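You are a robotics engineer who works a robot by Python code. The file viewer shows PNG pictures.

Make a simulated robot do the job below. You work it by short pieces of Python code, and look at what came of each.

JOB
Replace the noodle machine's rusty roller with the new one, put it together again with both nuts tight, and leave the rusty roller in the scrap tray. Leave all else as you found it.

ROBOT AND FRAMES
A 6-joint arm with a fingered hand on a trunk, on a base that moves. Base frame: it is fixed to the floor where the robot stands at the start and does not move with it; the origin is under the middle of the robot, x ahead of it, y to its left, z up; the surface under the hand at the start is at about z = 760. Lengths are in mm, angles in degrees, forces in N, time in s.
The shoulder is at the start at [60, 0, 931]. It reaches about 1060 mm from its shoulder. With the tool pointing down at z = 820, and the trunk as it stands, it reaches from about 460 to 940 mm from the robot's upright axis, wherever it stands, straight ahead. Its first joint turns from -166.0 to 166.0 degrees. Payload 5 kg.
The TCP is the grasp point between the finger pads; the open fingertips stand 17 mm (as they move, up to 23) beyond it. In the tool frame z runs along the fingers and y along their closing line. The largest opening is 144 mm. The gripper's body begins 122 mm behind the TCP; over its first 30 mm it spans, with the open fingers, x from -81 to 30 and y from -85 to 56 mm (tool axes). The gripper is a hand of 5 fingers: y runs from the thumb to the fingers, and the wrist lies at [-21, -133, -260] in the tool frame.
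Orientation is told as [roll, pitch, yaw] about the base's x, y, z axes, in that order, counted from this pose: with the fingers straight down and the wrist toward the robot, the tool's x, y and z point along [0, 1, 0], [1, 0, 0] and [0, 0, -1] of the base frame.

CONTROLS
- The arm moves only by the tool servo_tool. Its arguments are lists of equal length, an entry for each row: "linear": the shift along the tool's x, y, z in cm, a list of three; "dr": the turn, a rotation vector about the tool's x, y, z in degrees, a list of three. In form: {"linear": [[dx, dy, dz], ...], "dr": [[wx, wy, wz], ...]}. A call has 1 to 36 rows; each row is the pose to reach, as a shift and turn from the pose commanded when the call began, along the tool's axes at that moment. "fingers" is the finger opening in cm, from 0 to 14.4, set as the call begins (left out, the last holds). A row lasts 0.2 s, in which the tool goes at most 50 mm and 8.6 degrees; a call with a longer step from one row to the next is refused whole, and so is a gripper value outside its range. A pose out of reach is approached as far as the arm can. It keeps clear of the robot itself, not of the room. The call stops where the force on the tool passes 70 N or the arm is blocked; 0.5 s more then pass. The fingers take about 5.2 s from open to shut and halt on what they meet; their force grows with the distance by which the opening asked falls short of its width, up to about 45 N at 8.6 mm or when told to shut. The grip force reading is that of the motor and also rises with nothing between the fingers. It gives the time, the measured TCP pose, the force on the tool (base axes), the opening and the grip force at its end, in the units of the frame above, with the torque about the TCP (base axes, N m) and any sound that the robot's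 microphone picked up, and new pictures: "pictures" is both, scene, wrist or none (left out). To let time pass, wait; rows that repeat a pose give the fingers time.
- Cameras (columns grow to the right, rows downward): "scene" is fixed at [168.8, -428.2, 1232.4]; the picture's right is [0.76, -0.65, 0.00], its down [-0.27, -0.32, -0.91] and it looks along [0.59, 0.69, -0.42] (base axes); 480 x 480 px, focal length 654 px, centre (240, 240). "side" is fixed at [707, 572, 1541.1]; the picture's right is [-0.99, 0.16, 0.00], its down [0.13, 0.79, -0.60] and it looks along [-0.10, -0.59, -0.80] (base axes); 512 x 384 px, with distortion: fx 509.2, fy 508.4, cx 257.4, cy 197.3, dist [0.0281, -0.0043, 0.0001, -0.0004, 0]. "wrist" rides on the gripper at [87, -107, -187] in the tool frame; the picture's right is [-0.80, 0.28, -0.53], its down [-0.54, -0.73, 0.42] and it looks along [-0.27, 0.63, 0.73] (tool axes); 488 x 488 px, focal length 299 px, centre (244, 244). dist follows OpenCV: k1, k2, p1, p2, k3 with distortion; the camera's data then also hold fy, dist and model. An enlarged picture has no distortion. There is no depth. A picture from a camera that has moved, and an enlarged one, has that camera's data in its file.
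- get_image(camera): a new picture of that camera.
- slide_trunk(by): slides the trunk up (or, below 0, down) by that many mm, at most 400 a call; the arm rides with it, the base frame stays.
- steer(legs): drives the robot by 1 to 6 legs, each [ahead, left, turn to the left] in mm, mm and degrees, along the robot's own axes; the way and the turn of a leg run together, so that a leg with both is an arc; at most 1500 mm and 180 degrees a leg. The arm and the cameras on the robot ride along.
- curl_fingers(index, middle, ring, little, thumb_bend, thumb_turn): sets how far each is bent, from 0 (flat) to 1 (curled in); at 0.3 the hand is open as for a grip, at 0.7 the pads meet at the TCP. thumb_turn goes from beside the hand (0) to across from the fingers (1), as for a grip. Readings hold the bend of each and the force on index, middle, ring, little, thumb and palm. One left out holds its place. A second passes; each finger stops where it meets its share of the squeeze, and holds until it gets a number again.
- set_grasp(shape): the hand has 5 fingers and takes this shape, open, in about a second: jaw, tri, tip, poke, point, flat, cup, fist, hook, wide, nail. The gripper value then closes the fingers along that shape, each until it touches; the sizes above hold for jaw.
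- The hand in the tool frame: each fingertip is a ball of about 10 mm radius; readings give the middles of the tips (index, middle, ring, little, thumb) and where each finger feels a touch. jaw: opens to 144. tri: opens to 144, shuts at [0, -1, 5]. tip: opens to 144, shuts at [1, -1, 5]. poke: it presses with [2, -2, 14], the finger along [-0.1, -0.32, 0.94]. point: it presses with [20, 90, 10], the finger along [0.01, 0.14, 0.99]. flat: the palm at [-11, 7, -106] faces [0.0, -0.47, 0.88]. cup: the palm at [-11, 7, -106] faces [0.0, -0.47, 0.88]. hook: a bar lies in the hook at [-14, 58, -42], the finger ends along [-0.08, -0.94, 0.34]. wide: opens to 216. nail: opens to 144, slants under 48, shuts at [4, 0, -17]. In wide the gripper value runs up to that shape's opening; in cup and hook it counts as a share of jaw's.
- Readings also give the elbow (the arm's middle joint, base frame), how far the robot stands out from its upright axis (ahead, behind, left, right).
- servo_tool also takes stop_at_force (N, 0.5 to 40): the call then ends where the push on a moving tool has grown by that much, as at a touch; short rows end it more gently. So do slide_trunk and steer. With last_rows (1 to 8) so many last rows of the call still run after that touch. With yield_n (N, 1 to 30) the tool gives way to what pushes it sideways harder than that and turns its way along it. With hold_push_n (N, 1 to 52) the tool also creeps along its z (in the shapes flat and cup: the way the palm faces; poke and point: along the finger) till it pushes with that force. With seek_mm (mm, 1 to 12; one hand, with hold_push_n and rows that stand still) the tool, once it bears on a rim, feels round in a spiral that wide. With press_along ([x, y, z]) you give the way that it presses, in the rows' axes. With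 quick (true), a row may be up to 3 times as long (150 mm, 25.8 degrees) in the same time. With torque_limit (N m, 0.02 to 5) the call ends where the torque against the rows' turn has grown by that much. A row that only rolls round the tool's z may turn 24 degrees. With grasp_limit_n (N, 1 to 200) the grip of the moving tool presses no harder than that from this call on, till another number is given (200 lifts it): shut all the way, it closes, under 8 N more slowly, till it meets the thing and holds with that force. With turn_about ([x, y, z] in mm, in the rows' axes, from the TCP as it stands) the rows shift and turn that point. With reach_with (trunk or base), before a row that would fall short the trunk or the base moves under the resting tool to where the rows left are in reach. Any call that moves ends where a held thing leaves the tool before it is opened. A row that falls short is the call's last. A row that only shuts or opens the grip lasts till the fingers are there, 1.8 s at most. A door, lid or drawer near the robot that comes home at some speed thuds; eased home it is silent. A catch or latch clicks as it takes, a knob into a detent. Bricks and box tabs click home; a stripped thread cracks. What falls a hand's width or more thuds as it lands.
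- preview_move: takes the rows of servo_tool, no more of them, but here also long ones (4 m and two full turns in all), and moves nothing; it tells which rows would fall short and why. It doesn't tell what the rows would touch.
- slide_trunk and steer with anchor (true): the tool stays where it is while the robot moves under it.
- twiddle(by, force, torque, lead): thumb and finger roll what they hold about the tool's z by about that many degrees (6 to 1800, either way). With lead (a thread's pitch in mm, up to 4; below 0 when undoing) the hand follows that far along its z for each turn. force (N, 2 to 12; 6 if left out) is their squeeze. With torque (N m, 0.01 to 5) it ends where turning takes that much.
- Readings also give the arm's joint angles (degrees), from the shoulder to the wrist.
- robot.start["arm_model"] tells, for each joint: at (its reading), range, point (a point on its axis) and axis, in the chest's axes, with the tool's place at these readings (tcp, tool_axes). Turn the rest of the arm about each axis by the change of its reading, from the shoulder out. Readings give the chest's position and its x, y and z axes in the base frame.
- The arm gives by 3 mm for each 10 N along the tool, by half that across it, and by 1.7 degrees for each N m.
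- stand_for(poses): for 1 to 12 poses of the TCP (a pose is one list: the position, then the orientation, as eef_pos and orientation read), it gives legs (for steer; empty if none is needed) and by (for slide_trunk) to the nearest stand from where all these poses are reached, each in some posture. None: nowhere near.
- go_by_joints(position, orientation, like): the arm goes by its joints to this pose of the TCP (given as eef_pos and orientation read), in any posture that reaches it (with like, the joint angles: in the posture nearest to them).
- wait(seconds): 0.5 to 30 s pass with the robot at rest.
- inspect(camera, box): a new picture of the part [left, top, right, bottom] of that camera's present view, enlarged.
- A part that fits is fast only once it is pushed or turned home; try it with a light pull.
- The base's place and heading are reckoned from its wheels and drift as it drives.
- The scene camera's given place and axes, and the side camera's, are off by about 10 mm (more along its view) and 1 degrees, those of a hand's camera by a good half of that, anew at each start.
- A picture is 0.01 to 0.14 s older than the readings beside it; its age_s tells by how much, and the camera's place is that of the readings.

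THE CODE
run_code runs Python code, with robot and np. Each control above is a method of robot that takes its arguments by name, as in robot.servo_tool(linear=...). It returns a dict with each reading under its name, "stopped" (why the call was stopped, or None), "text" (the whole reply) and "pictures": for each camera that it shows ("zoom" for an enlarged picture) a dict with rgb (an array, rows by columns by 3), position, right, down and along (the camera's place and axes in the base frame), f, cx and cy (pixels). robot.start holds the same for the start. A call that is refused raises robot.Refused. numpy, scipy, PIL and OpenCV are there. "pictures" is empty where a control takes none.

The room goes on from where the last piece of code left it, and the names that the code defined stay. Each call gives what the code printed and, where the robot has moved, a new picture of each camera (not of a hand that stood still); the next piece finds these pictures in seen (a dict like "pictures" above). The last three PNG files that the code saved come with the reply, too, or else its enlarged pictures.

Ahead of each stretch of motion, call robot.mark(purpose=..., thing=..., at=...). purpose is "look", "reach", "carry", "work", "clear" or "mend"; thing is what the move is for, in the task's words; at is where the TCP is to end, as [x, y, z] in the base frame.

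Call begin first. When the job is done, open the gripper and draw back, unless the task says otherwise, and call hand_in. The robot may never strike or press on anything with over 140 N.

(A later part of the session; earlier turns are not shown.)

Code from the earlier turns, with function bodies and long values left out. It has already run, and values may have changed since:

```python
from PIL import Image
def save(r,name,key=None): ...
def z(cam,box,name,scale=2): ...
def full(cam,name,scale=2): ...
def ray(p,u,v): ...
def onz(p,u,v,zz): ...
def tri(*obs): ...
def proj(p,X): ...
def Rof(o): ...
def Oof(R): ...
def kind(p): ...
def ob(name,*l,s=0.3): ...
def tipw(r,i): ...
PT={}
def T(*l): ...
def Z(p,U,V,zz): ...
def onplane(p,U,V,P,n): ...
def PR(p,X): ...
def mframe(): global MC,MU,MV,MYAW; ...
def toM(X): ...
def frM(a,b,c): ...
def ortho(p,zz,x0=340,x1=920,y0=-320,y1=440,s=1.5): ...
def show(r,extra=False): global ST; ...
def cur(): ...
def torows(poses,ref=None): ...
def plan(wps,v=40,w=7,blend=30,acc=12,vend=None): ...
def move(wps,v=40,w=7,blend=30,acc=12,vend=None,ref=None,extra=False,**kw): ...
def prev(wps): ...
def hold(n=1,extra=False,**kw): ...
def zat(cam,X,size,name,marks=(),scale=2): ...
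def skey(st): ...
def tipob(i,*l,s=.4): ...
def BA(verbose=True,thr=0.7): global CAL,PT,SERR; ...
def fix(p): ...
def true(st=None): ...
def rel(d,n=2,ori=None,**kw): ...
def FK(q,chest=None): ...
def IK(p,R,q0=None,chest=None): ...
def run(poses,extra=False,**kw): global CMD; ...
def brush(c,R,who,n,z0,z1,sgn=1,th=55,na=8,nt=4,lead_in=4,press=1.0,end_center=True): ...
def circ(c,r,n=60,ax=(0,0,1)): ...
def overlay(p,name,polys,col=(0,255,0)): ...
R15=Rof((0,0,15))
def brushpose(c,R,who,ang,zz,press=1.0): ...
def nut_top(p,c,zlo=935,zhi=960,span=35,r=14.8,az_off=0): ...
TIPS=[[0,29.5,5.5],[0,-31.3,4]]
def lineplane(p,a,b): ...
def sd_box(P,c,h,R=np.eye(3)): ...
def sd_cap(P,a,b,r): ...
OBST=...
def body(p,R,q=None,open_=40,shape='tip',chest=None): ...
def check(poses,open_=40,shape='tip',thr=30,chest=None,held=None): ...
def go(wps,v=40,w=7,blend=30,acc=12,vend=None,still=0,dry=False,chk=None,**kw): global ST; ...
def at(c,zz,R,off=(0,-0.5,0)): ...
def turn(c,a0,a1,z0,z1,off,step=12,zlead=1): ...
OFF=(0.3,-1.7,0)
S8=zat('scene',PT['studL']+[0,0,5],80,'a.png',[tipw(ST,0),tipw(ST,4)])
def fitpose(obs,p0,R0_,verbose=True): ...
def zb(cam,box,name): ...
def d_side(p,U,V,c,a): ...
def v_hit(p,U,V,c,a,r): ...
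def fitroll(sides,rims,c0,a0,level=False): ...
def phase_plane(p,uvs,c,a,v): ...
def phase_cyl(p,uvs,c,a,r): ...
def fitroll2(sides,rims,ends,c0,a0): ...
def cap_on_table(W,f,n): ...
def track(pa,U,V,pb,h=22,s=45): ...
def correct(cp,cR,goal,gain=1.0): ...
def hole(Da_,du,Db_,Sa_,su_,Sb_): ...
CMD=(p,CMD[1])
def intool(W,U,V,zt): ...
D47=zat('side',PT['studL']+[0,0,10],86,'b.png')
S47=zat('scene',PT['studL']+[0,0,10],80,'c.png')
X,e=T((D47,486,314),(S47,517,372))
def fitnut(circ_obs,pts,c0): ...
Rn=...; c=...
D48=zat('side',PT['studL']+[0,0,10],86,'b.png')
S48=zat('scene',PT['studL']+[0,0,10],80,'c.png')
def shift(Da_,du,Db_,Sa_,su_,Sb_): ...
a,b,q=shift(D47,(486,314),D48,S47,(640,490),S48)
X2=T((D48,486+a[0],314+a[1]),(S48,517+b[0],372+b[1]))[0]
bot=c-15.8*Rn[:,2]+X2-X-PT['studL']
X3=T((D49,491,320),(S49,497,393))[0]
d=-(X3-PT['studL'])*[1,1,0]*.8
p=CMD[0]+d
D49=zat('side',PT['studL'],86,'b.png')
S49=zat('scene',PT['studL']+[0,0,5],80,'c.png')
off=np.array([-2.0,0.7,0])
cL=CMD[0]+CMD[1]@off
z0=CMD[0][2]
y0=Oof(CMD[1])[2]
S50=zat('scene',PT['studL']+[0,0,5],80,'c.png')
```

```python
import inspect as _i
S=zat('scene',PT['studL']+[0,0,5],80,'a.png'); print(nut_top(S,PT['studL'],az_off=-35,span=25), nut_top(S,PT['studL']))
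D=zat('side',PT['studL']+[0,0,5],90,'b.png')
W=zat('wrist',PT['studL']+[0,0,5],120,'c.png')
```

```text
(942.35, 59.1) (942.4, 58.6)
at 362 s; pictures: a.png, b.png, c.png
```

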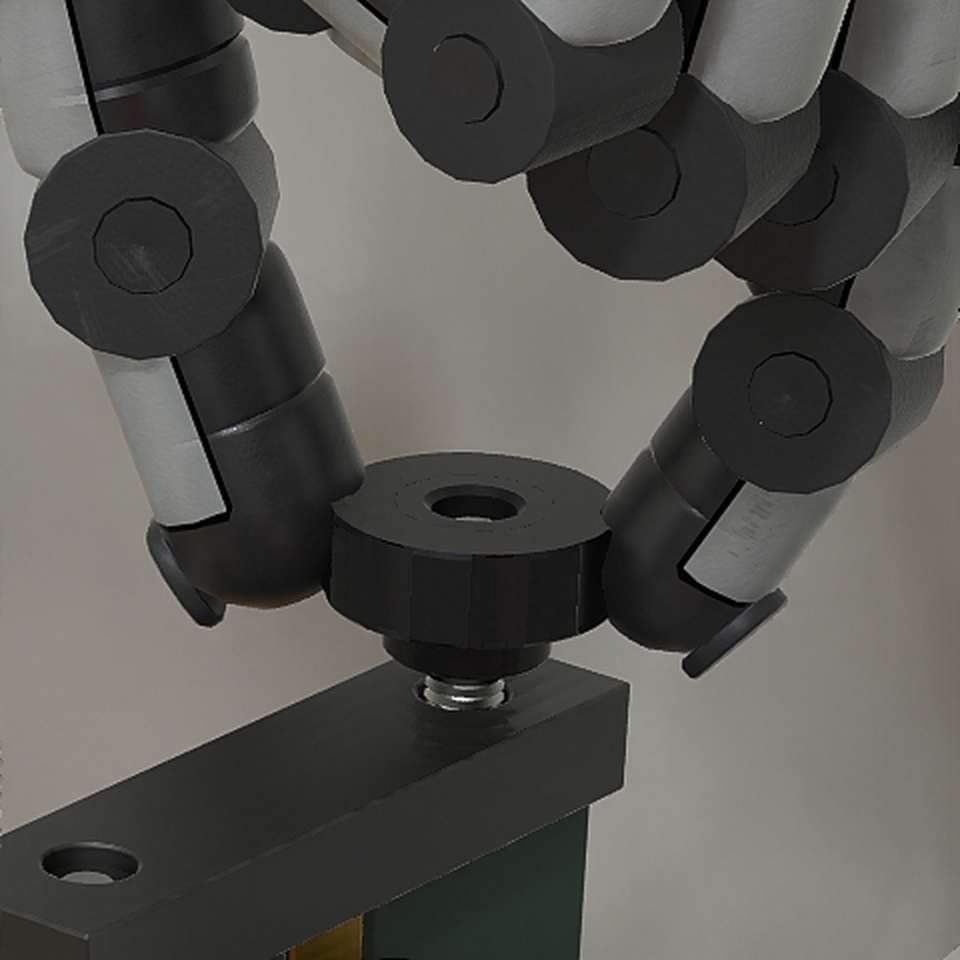

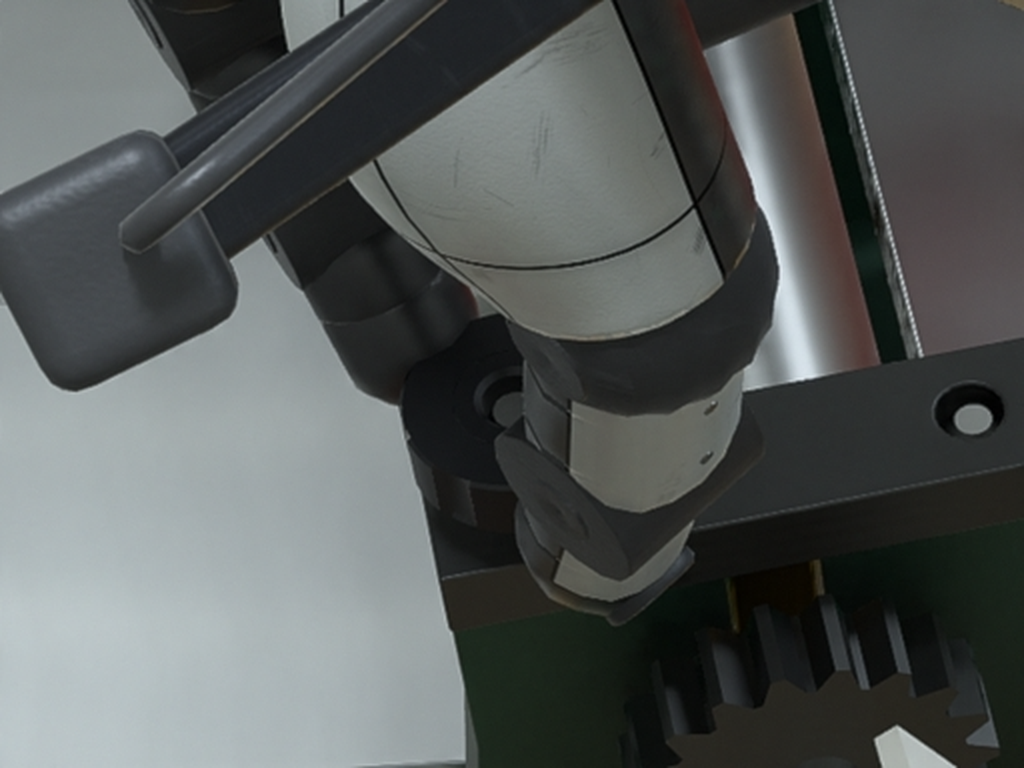

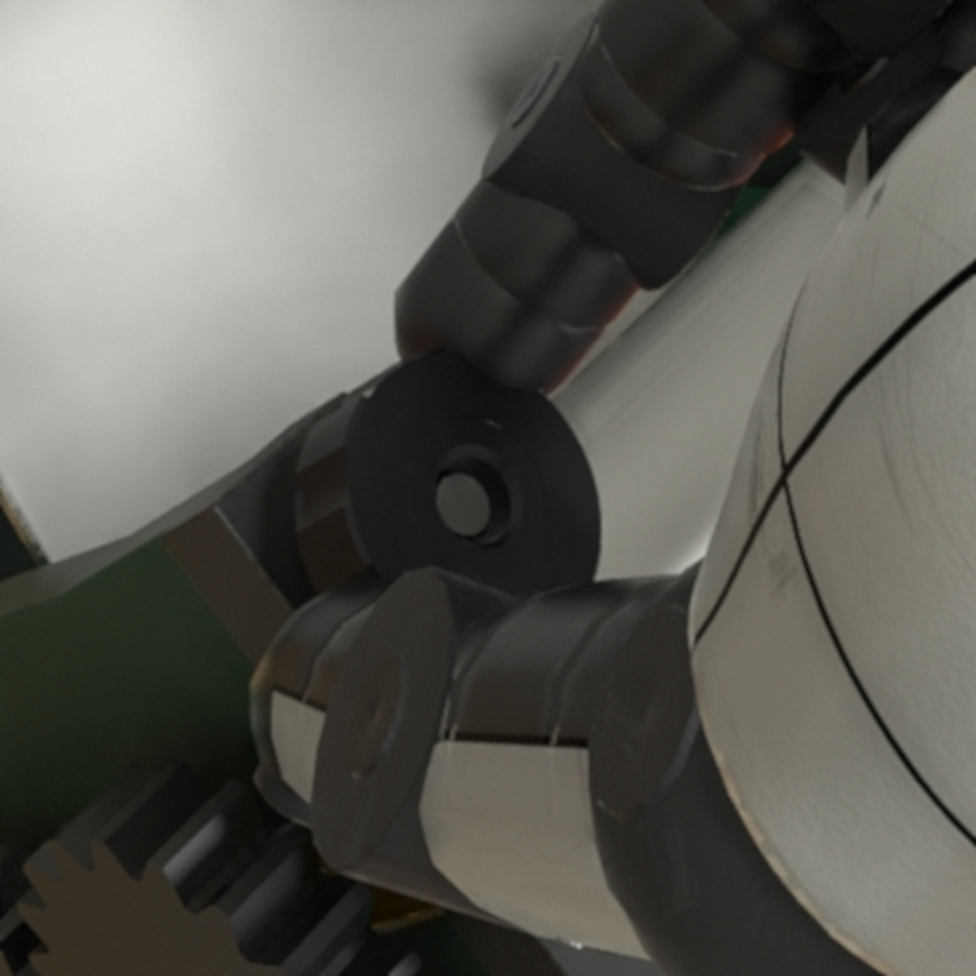

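```python
R60=Rof((0,0,-60))
for R in (R60,R15):
    poses,w_=brush(PT['studL'],R,-1,4,943.6,942.4,sgn=-1,lead_in=3,press=5.5,na=6,nt=3,th=60)
    print(len(poses));check(poses,thr=60)
print(TIPS, OBST.keys())
```

```text
36
ikerr 0.0 minJ3 58 q [-19.  27.  71. -64.  91.  60.] {'sign': (25, 'thenar', 11), 'cheekL': (4, 'index', 31), 'studL': (3, 'thumb', 4), 'feed': (55, 'index', 33), 'wall': (40, 'cam', 26)}
36
ikerr 0.0 minJ3 75 q [ -1.  17.  87.   0.  48. -34.] {'wall': (24, 'index', 2), 'sign': (59, 'thenar', 0), 'cheekL': (3, 'index', 33), 'studL': (-3, 'thumb', 1), 'feed': (55, 'index', 34)}
[[0, 29.5, 5.5], [0, -31.3, 4]] dict_keys(['postL', 'postR', 'ring', 'wall', 'sign', 'cheekR', 'cheekL', 'studR', 'studL', 'feed', 'crank', 'barrel', 'tee', 'plunger', 'pot', 'table2', 'sidewall'])
at 362 s; pictures: none, as the robot has not moved
```

```python
robot.mark(purpose='work',thing='left nut',at=[747,84,942])
R50=Rof((0,0,-50))
r=run([CMD],fingers=4.0,extra=True)
poses,who=brush(PT['studL']+[0.5,0.5,0],R50,-1,4,943.4,942.4,sgn=-1,lead_in=3,press=5.0,na=6,nt=3,th=60)
r=run(poses,extra=True)
S=zat('scene',PT['studL']+[0,0,5],80,'a.png'); print(nut_top(S,PT['studL'],az_off=-35,span=25), nut_top(S,PT['studL']))
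```

```text
t 364.8 stop None pos [749.5, 86.3, 945.0] ori [0.0, -0.2, -60.2] F [-0.4, -0.8, 0.1] M [0.01, 0.01, -0.02] w 38.0 g 0.0 ff [0.0, 0.0, 0.0, 0.0, 0.0, 0.1]
   mean force : [-0.57, -0.23, 0.03]
   joints allow a turn about the tool's z of : [30.0, -150.0]
  tips [[1.0, 29.9, 6.3], [-11.3, -5.7, -66.5], [-35.4, -10.1, -80.0], [-51.5, -11.7, -89.1], [0.4, -31.9, 4.8]] J [-17.6, 31.9, 0.0, 64.2, -65.0, 93.0, 56.2] chest [1.7, 0.7, 931.0] [-0.2, -2.6, 0.1]
   meas-cmd [0.6 0.1 1.9]
t 372.5 stop None pos [721.1, 88.6, 941.9] ori [0.0, 0.0, -50.4] F [0.2, -2.1, -1.3] M [0.01, -0.01, -0.06] w 39.5 g 0.0 ff [2.9, 0.0, 0.0, 0.0, 0.0, 0.0]
   touch : [[5.4, 25.8, 6.4], None, None, None, None]
   joints allow a turn about the tool's z of : [50.0, -150.0]
  tips [[-0.2, 31.1, 6.2], [-11.3, -5.7, -66.5], [-34.1, -10.1, -79.0], [-51.9, -12.1, -86.4], [0.2, -30.8, 5.5]] J [-17.6, 23.2, 0.0, 77.3, -60.0, 80.9, 55.4] chest [1.6, 0.5, 931.0] [-0.3, -2.6, 0.1]
   meas-cmd [-0.4 -0.6 -0.5]
(941.65, 55.2) (941.65, 55.8)
at 372 s; pictures: scene, wrist, side, a.png
```

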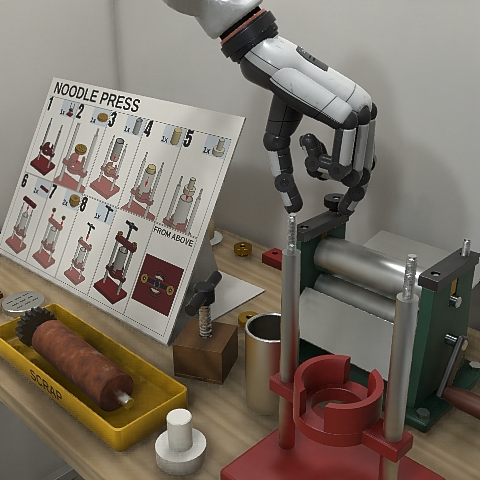

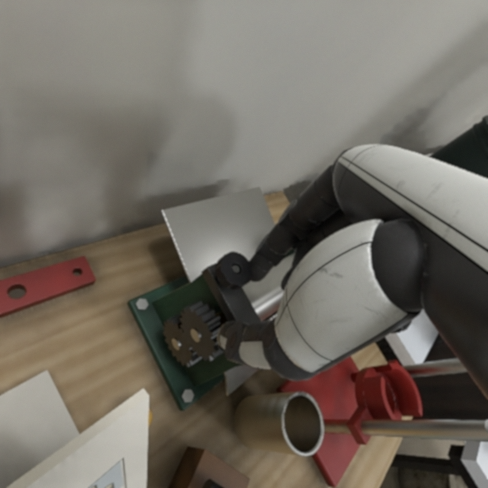

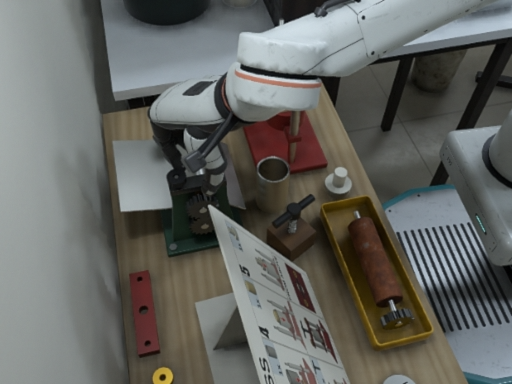

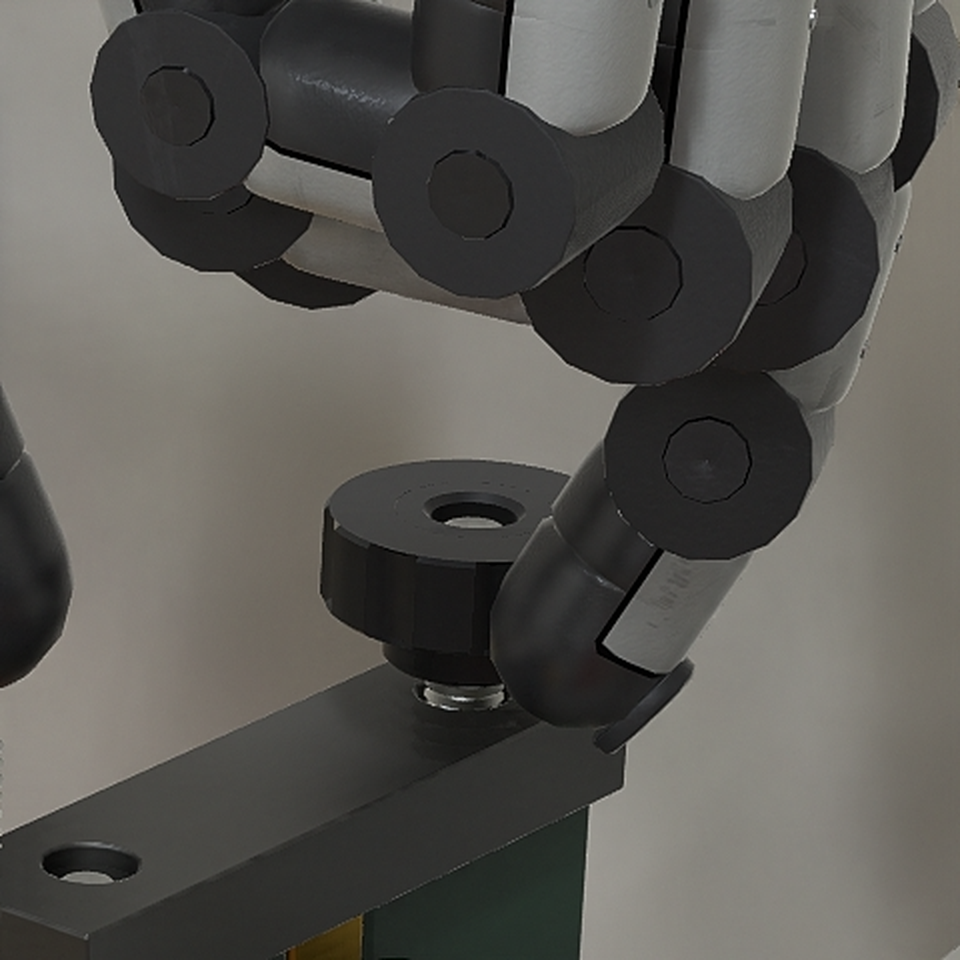

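```python
top=941.65
for k in range(2):
    z0=max(941.6,top+0.6);z1=max(941.6,top-0.5)
    poses,who=brush(PT['studL'],R50,who,4,z0,z1,sgn=-1,lead_in=3,press=5.5,na=6,nt=3,th=60)
    r=run(poses)
    S=zat('scene',PT['studL']+[0,0,5],80,'a.png'); t=nut_top(S,PT['studL'],az_off=15,span=25);print(t, nut_top(S,PT['studL']))
    top=t[0]
    if r['stopped'] or top<938.9: break
```

```text
t 380.1 stop None pos [721.0, 88.2, 942.2] ori [0.0, -0.2, -50.3] F [1.3, -3.2, -0.1] M [0.0, -0.03, -0.04] w 40.9 g 0.1 ff [2.5, 0.1, 0.0, 0.1, 0.0, 0.0]
   touch : [[5.5, 24.9, 6.2], None, None, None, None]
   joints allow a turn about the tool's z of : [50.0, -150.0]
   meas-cmd [-0.2 -1.   0.6]
(940.65, 45.4) (940.6, 56.4)
t 387.8 stop None pos [721.2, 87.8, 942.1] ori [0.0, 0.0, -50.3] F [1.1, -3.8, -0.4] M [0.03, -0.02, -0.04] w 39.0 g 0.0 ff [3.3, 0.0, 0.0, 0.1, 0.0, 0.0]
   touch : [[5.1, 25.2, 5.7], None, None, None, None]
   joints allow a turn about the tool's z of : [50.0, -150.0]
   meas-cmd [-0.  -1.4  0.5]
(939.35, 49.0) (939.3, 56.1)
at 388 s; pictures: scene, wrist, side, a.png
```

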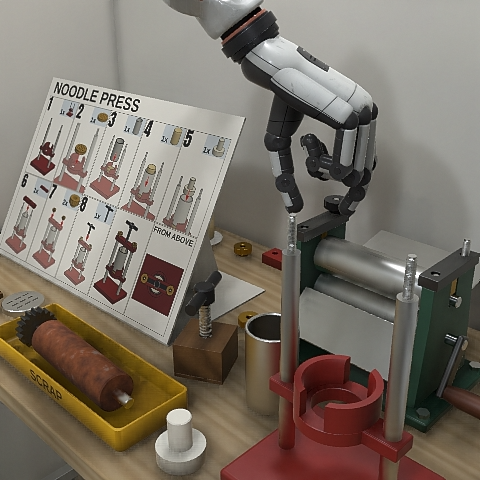

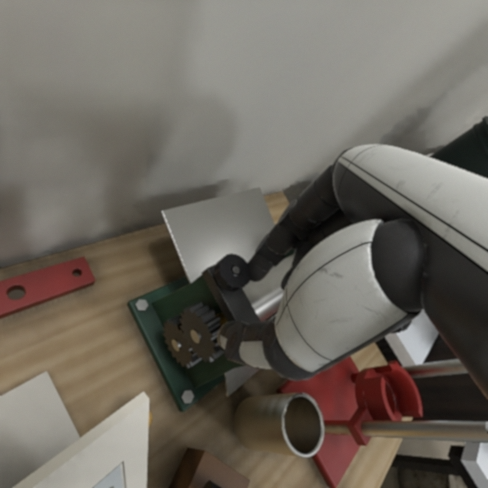

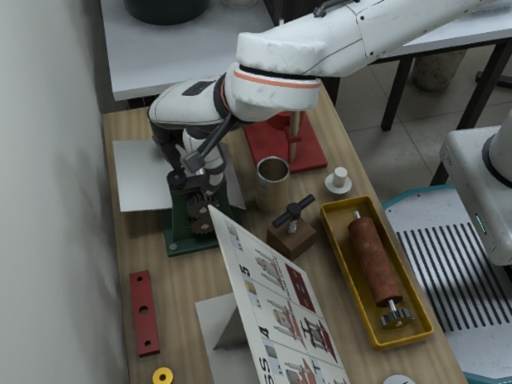

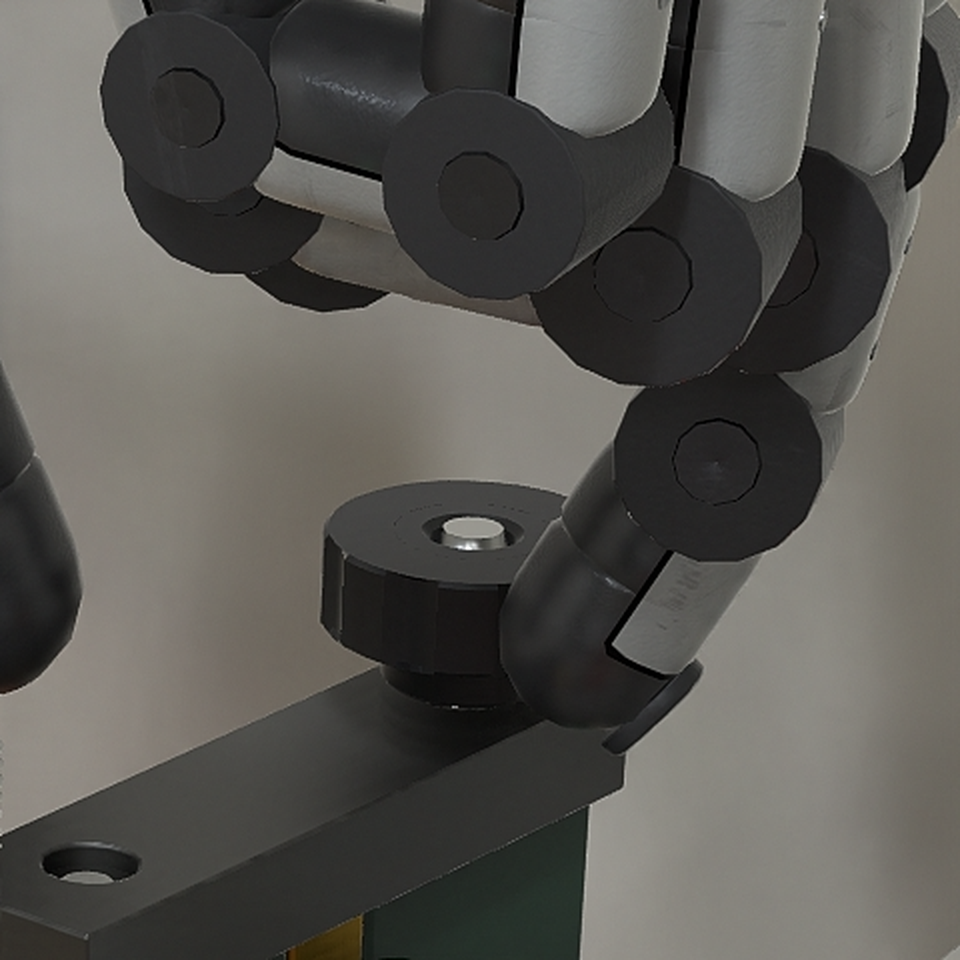

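```python
poses,who=brush(PT['studL'],R50,who,4,941.4,941.2,sgn=-1,lead_in=3,press=5.5,na=6,nt=3,th=60)
r=run(poses)
S=zat('scene',PT['studL']+[0,0,5],80,'a.png'); t=nut_top(S,PT['studL'],az_off=15,span=25);print(t, nut_top(S,PT['studL']), nut_top(S8,PT['studL']))
```

```text
t 395.6 stop None pos [721.3, 89.2, 942.1] ori [0.0, 0.1, -50.3] F [0.4, -2.9, 0.4] M [-0.02, 0.01, -0.06] w 40.7 g 0.1 ff [3.1, 0.0, 0.1, 0.0, 0.0, 0.0]
   touch : [[5.7, 24.8, 6.2], None, None, None, None]
   joints allow a turn about the tool's z of : [50.0, -150.0]
   meas-cmd [0.1 0.  0.9]
(938.05, 47.4) (938.1, 56.6) (937.65, 57.1)
at 396 s; pictures: scene, wrist, side, a.png
```

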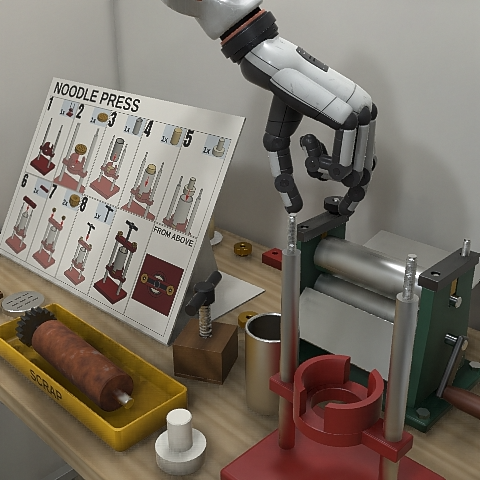

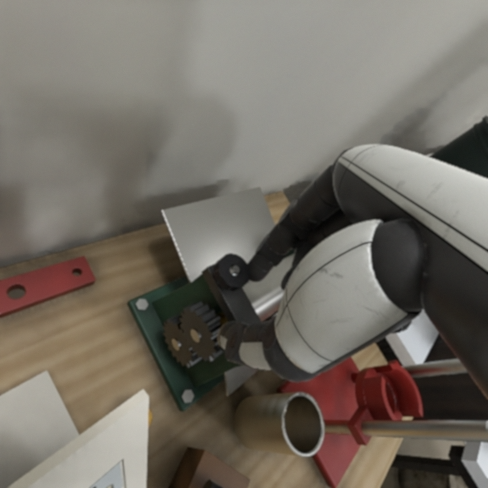

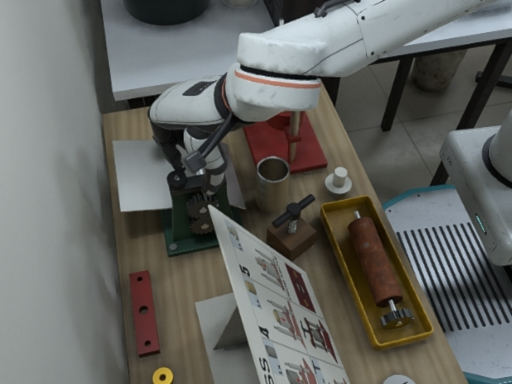

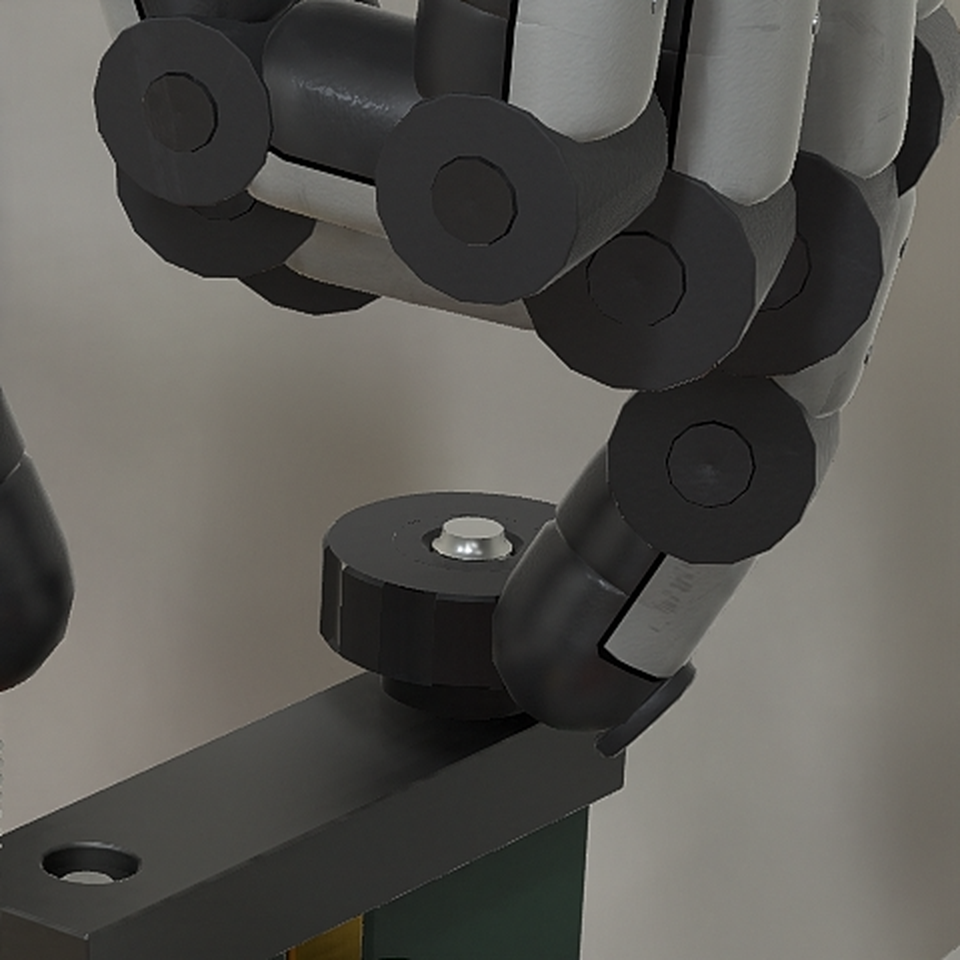

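```python
poses,who=brush(PT['studL'],R50,who,1,941.2,941.0,sgn=-1,lead_in=3,press=5.5,na=6,nt=3,th=60)
p1=poses[-1][0];R1=Rof((0,0,-40));p2=at(PT['studL'],941.2,R1,OFF)
for e,a in ((.28,-49),(.72,-46),(1,-40)): poses.append((p1+(p2-p1)*e,Rof((0,0,a))))
poses+=turn(PT['studL'],-40,30,941.2,940.6,OFF,step=12)
print(len(poses));check(poses,thr=40)
r=run(poses,extra=True)
S=zat('scene',PT['studL']+[0,0,5],80,'a.png'); print(nut_top(S,PT['studL'],az_off=-35,span=25), nut_top(S,PT['studL']),nut_top(S8,PT['studL'],az_off=-35,span=25))
D=zat('side',PT['studL']+[0,0,5],90,'b.png')
Image.fromarray(S8['rgb']).resize((960,960),Image.LANCZOS).save('c.png')
```

```text
19
ikerr 0.0 minJ3 65 q [  0.  23.  79.   9.  56. -56.] {'cheekL': (3, 'thumb', 18), 'studL': (3, 'thumb', 9)}
t 400.0 stop None pos [748.7, 85.1, 940.8] ori [-0.1, -0.2, 30.0] F [-0.6, 0.3, -0.5] M [-0.03, 0.03, 0.0] w 41.1 g 0.1 ff [0.0, 0.0, 0.0, 0.0, 0.0, 0.0]
   joints allow a turn about the tool's z of : [120.0, -60.0]
  tips [[0.2, 29.7, 6.1], [-11.5, -5.4, -66.8], [-34.5, -10.4, -78.5], [-51.9, -12.1, -86.4], [0.3, -31.0, 3.5]] J [0.1, 22.5, 0.0, 78.5, 8.9, 56.2, -56.3] chest [1.7, 0.4, 931.0] [-0.2, -2.5, 0.1]
   meas-cmd [ 0.3 -0.2  0.2]
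(952.6, 2.4) (947.5, 4.6) (937.65, 56.6)
at 400 s; pictures: scene, wrist, side, a.png, b.png, c.png
```

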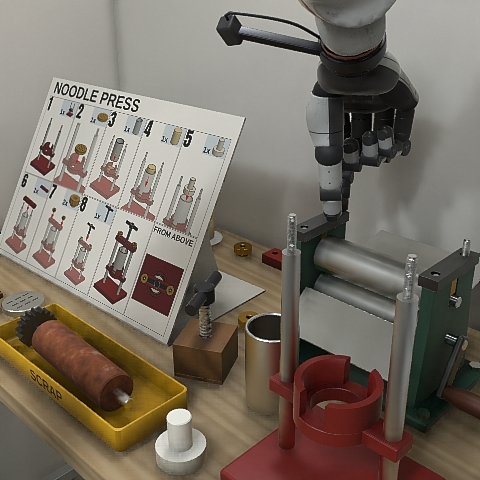

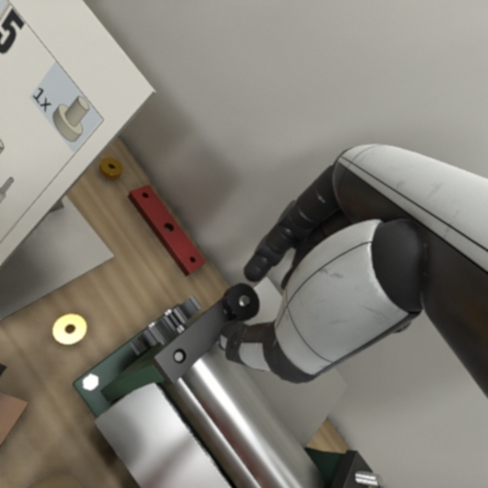

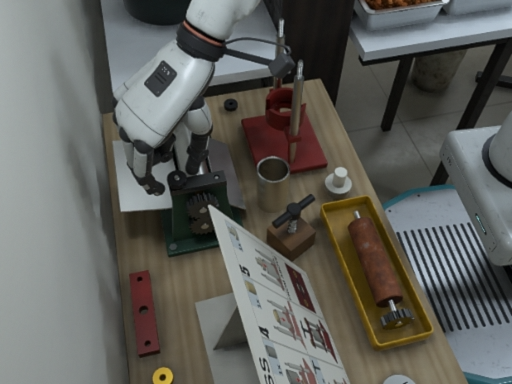

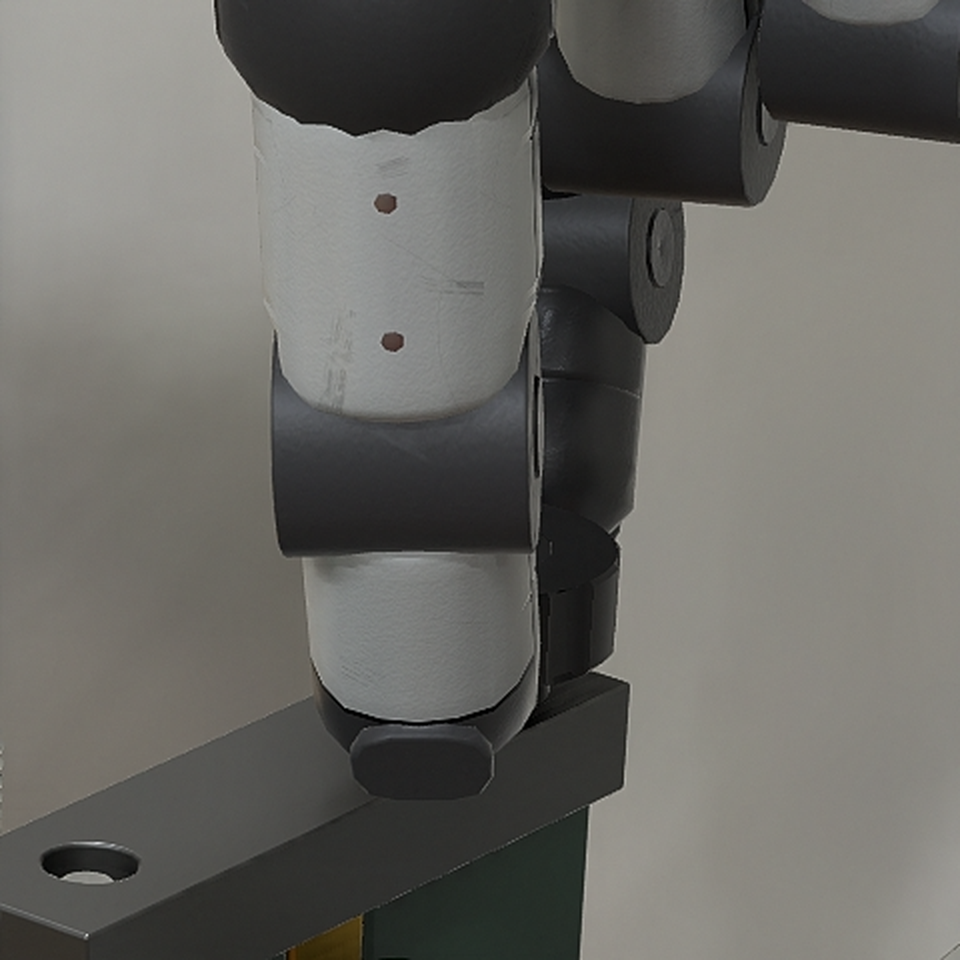

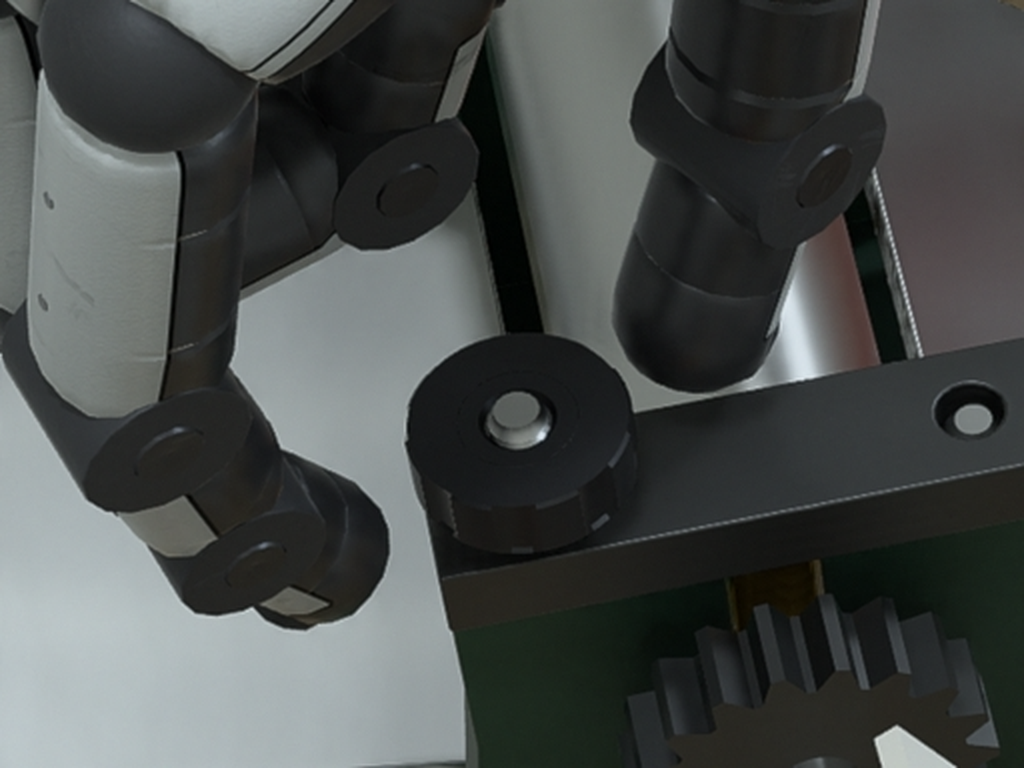

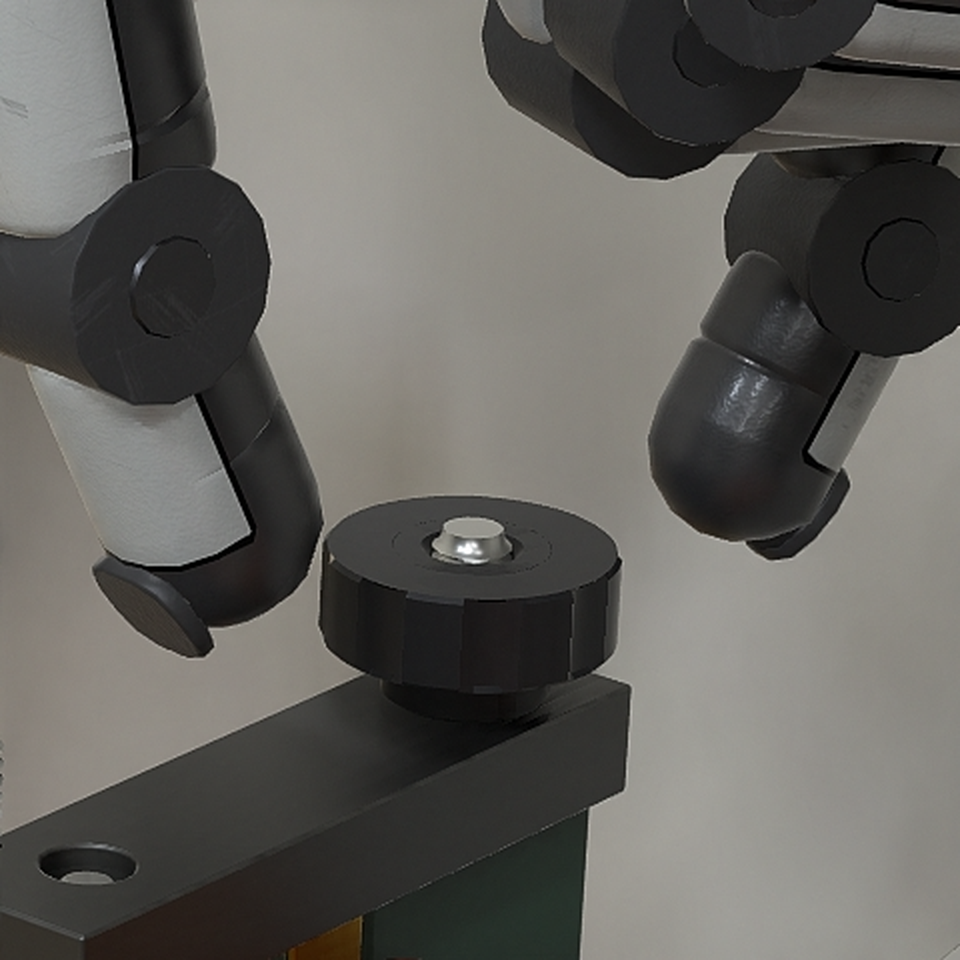

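```python
r=run([CMD],fingers=0,grasp_limit_n=32,extra=True)
poses=turn(PT['studL'],30,-55,940.6,940.4,OFF,step=5)
r=run(poses,torque_limit=0.45,extra=True)
S=zat('scene',PT['studL']+[0,0,5],80,'a.png'); print(nut_top(S,PT['studL'],az_off=-35,span=25), nut_top(S,PT['studL']))
D=zat('side',PT['studL']+[0,0,5],90,'b.png')
```

```text
t 401.5 stop None pos [748.2, 86.0, 940.2] ori [0.1, -0.1, 29.9] F [-0.6, -0.6, -0.5] M [-0.01, 0.03, -0.01] w 21.9 g 31.4 ff [28.0, 0.0, 0.0, 0.1, 28.4, 0.0]
   mean force : [-0.32, 0.16, 0.22]
   touch : [[2.6, 12.8, 4.3], None, None, None, [-2.7, -16.4, 4.6]]
   joints allow a turn about the tool's z of : [120.0, -60.0]
  tips [[0.6, 18.8, 5.0], [-11.0, -5.0, -75.2], [-34.4, -9.6, -85.3], [-51.1, -9.8, -94.0], [0.1, -24.1, 3.7]] J [0.0, 22.4, 0.0, 78.7, 9.0, 56.1, -56.0] chest [1.6, 0.4, 931.0] [-0.2, -2.6, 0.1]
   meas-cmd [-0.2  0.7 -0.4]
t 405.6 stop None pos [746.7, 83.6, 940.3] ori [0.3, 0.1, -55.4] F [-5.1, -0.7, 0.4] M [0.0, 0.03, 0.04] w 21.2 g 32.1 ff [26.8, 0.0, 0.0, 0.1, 29.3, 0.1]
   touch : [[5.1, 12.2, 5.1], None, None, None, [-1.9, -15.5, 3.3]]
   joints allow a turn about the tool's z of : [40.0, -140.0]
  tips [[6.6, 18.8, 5.0], [-12.4, -3.4, -84.3], [-34.6, -7.5, -92.8], [-52.7, -7.0, -99.8], [-2.5, -22.5, 4.4]] J [-16.9, 29.2, 0.0, 68.9, -61.9, 86.4, 55.7] chest [1.2, 0.6, 931.0] [-0.3, -2.6, 0.1]
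   meas-cmd [-0.8  0.4 -0.1]
(937.6, 57.0) (937.65, 56.6)
at 406 s; pictures: scene, wrist, side, a.png, b.png
```

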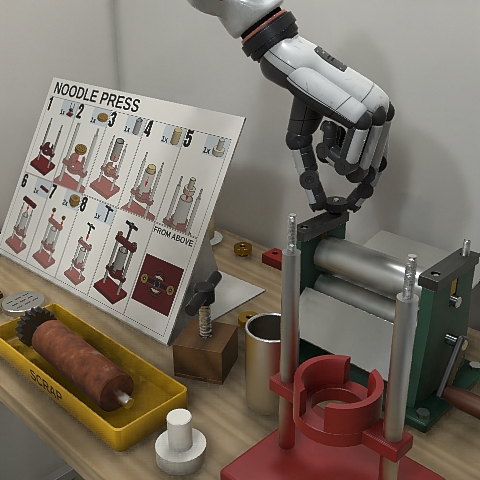

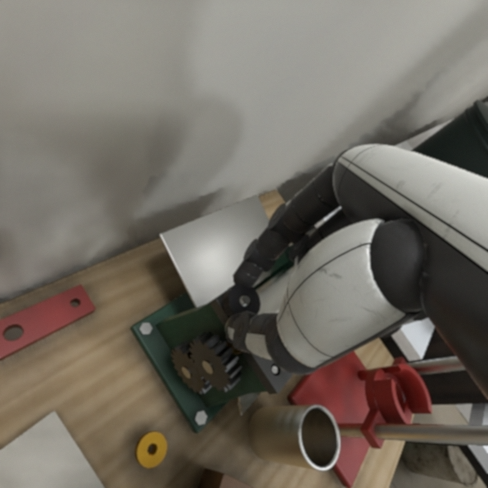

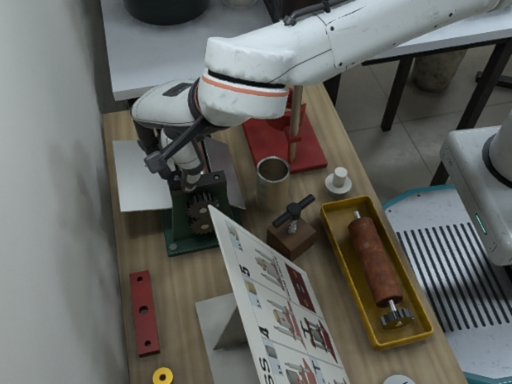

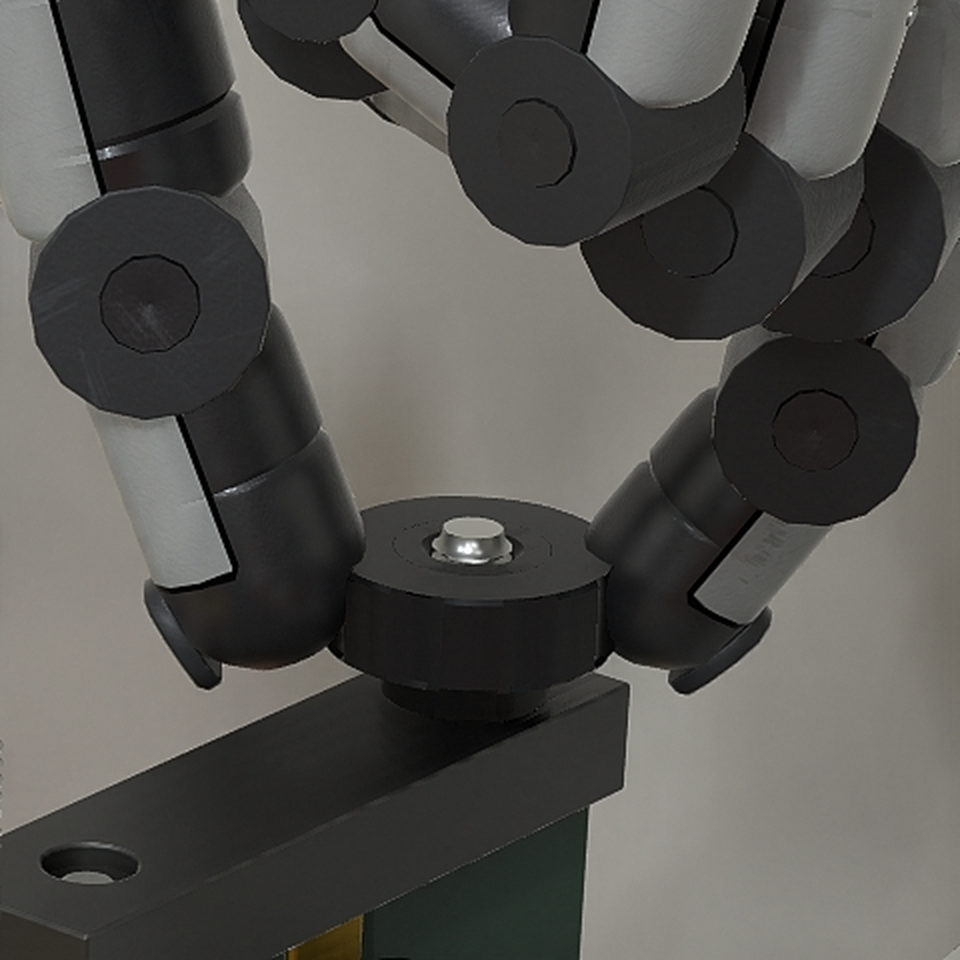

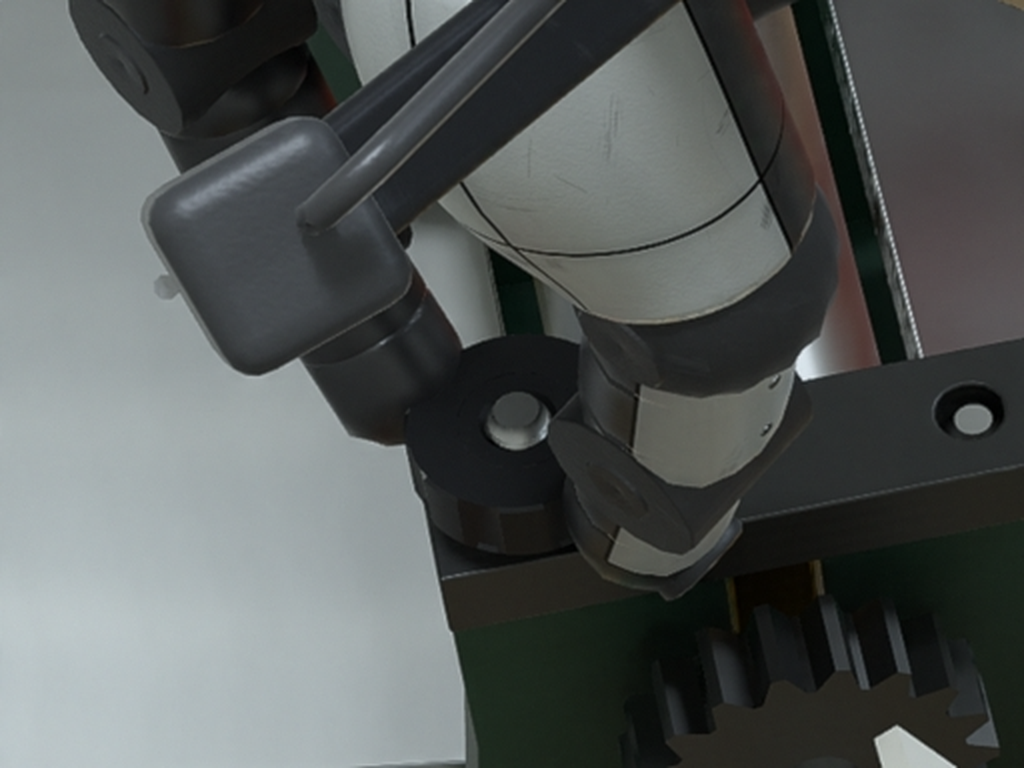

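```python
SL1=S
def meanM(n=3):
    Ms=[];Fs=[]
    for i in range(n):
        r=robot.wait(seconds=0.5);Ms.append(r['moment']);Fs.append(r['wrist_force'])
    print('meanM',np.mean(Ms,0).round(3),'F',np.mean(Fs,0).round(1))
poses=turn(PT['studL'],-55,-72,940.4,940.4,OFF,step=5)
check(poses,thr=50)
r=run(poses,torque_limit=0.45,extra=True)
S=zat('scene',PT['studL']+[0,0,5],80,'a.png'); print(nut_top(S,PT['studL'],az_off=-35,span=25), nut_top(S,PT['studL']))
SL2=S
```

```text
ikerr 0.0 minJ3 57 q [-18.  37.  57. -70. 105.  59.] {'sign': (49, 'thenar', 2), 'cheekL': (8, 'thumb', 0), 'studL': (13, 'thumb', 4), 'wall': (34, 'cam', 4)}
t 407.0 stop None pos [746.3, 84.0, 940.2] ori [0.3, -0.3, -72.1] F [-4.3, 1.5, 0.4] M [-0.01, 0.03, 0.14] w 21.0 g 31.6 ff [29.3, 0.0, 0.0, 0.1, 31.0, 0.0]
   touch : [[1.6, 12.0, 4.4], None, None, None, [1.4, -14.7, 4.1]]
   joints allow a turn about the tool's z of : [20.0, -160.0]
  tips [[2.0, 19.6, 5.2], [-12.4, -3.4, -84.3], [-34.6, -7.5, -92.8], [-52.7, -7.0, -99.8], [0.7, -23.3, 3.2]] J [-18.1, 36.6, 0.0, 57.4, -70.3, 104.8, 59.8] chest [1.7, 0.9, 931.0] [-0.2, -2.5, 0.1]
   meas-cmd [-0.7  1.  -0.2]
(937.5, 57.5) (937.55, 58.8)
at 407 s; pictures: scene, wrist, side, a.png
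```

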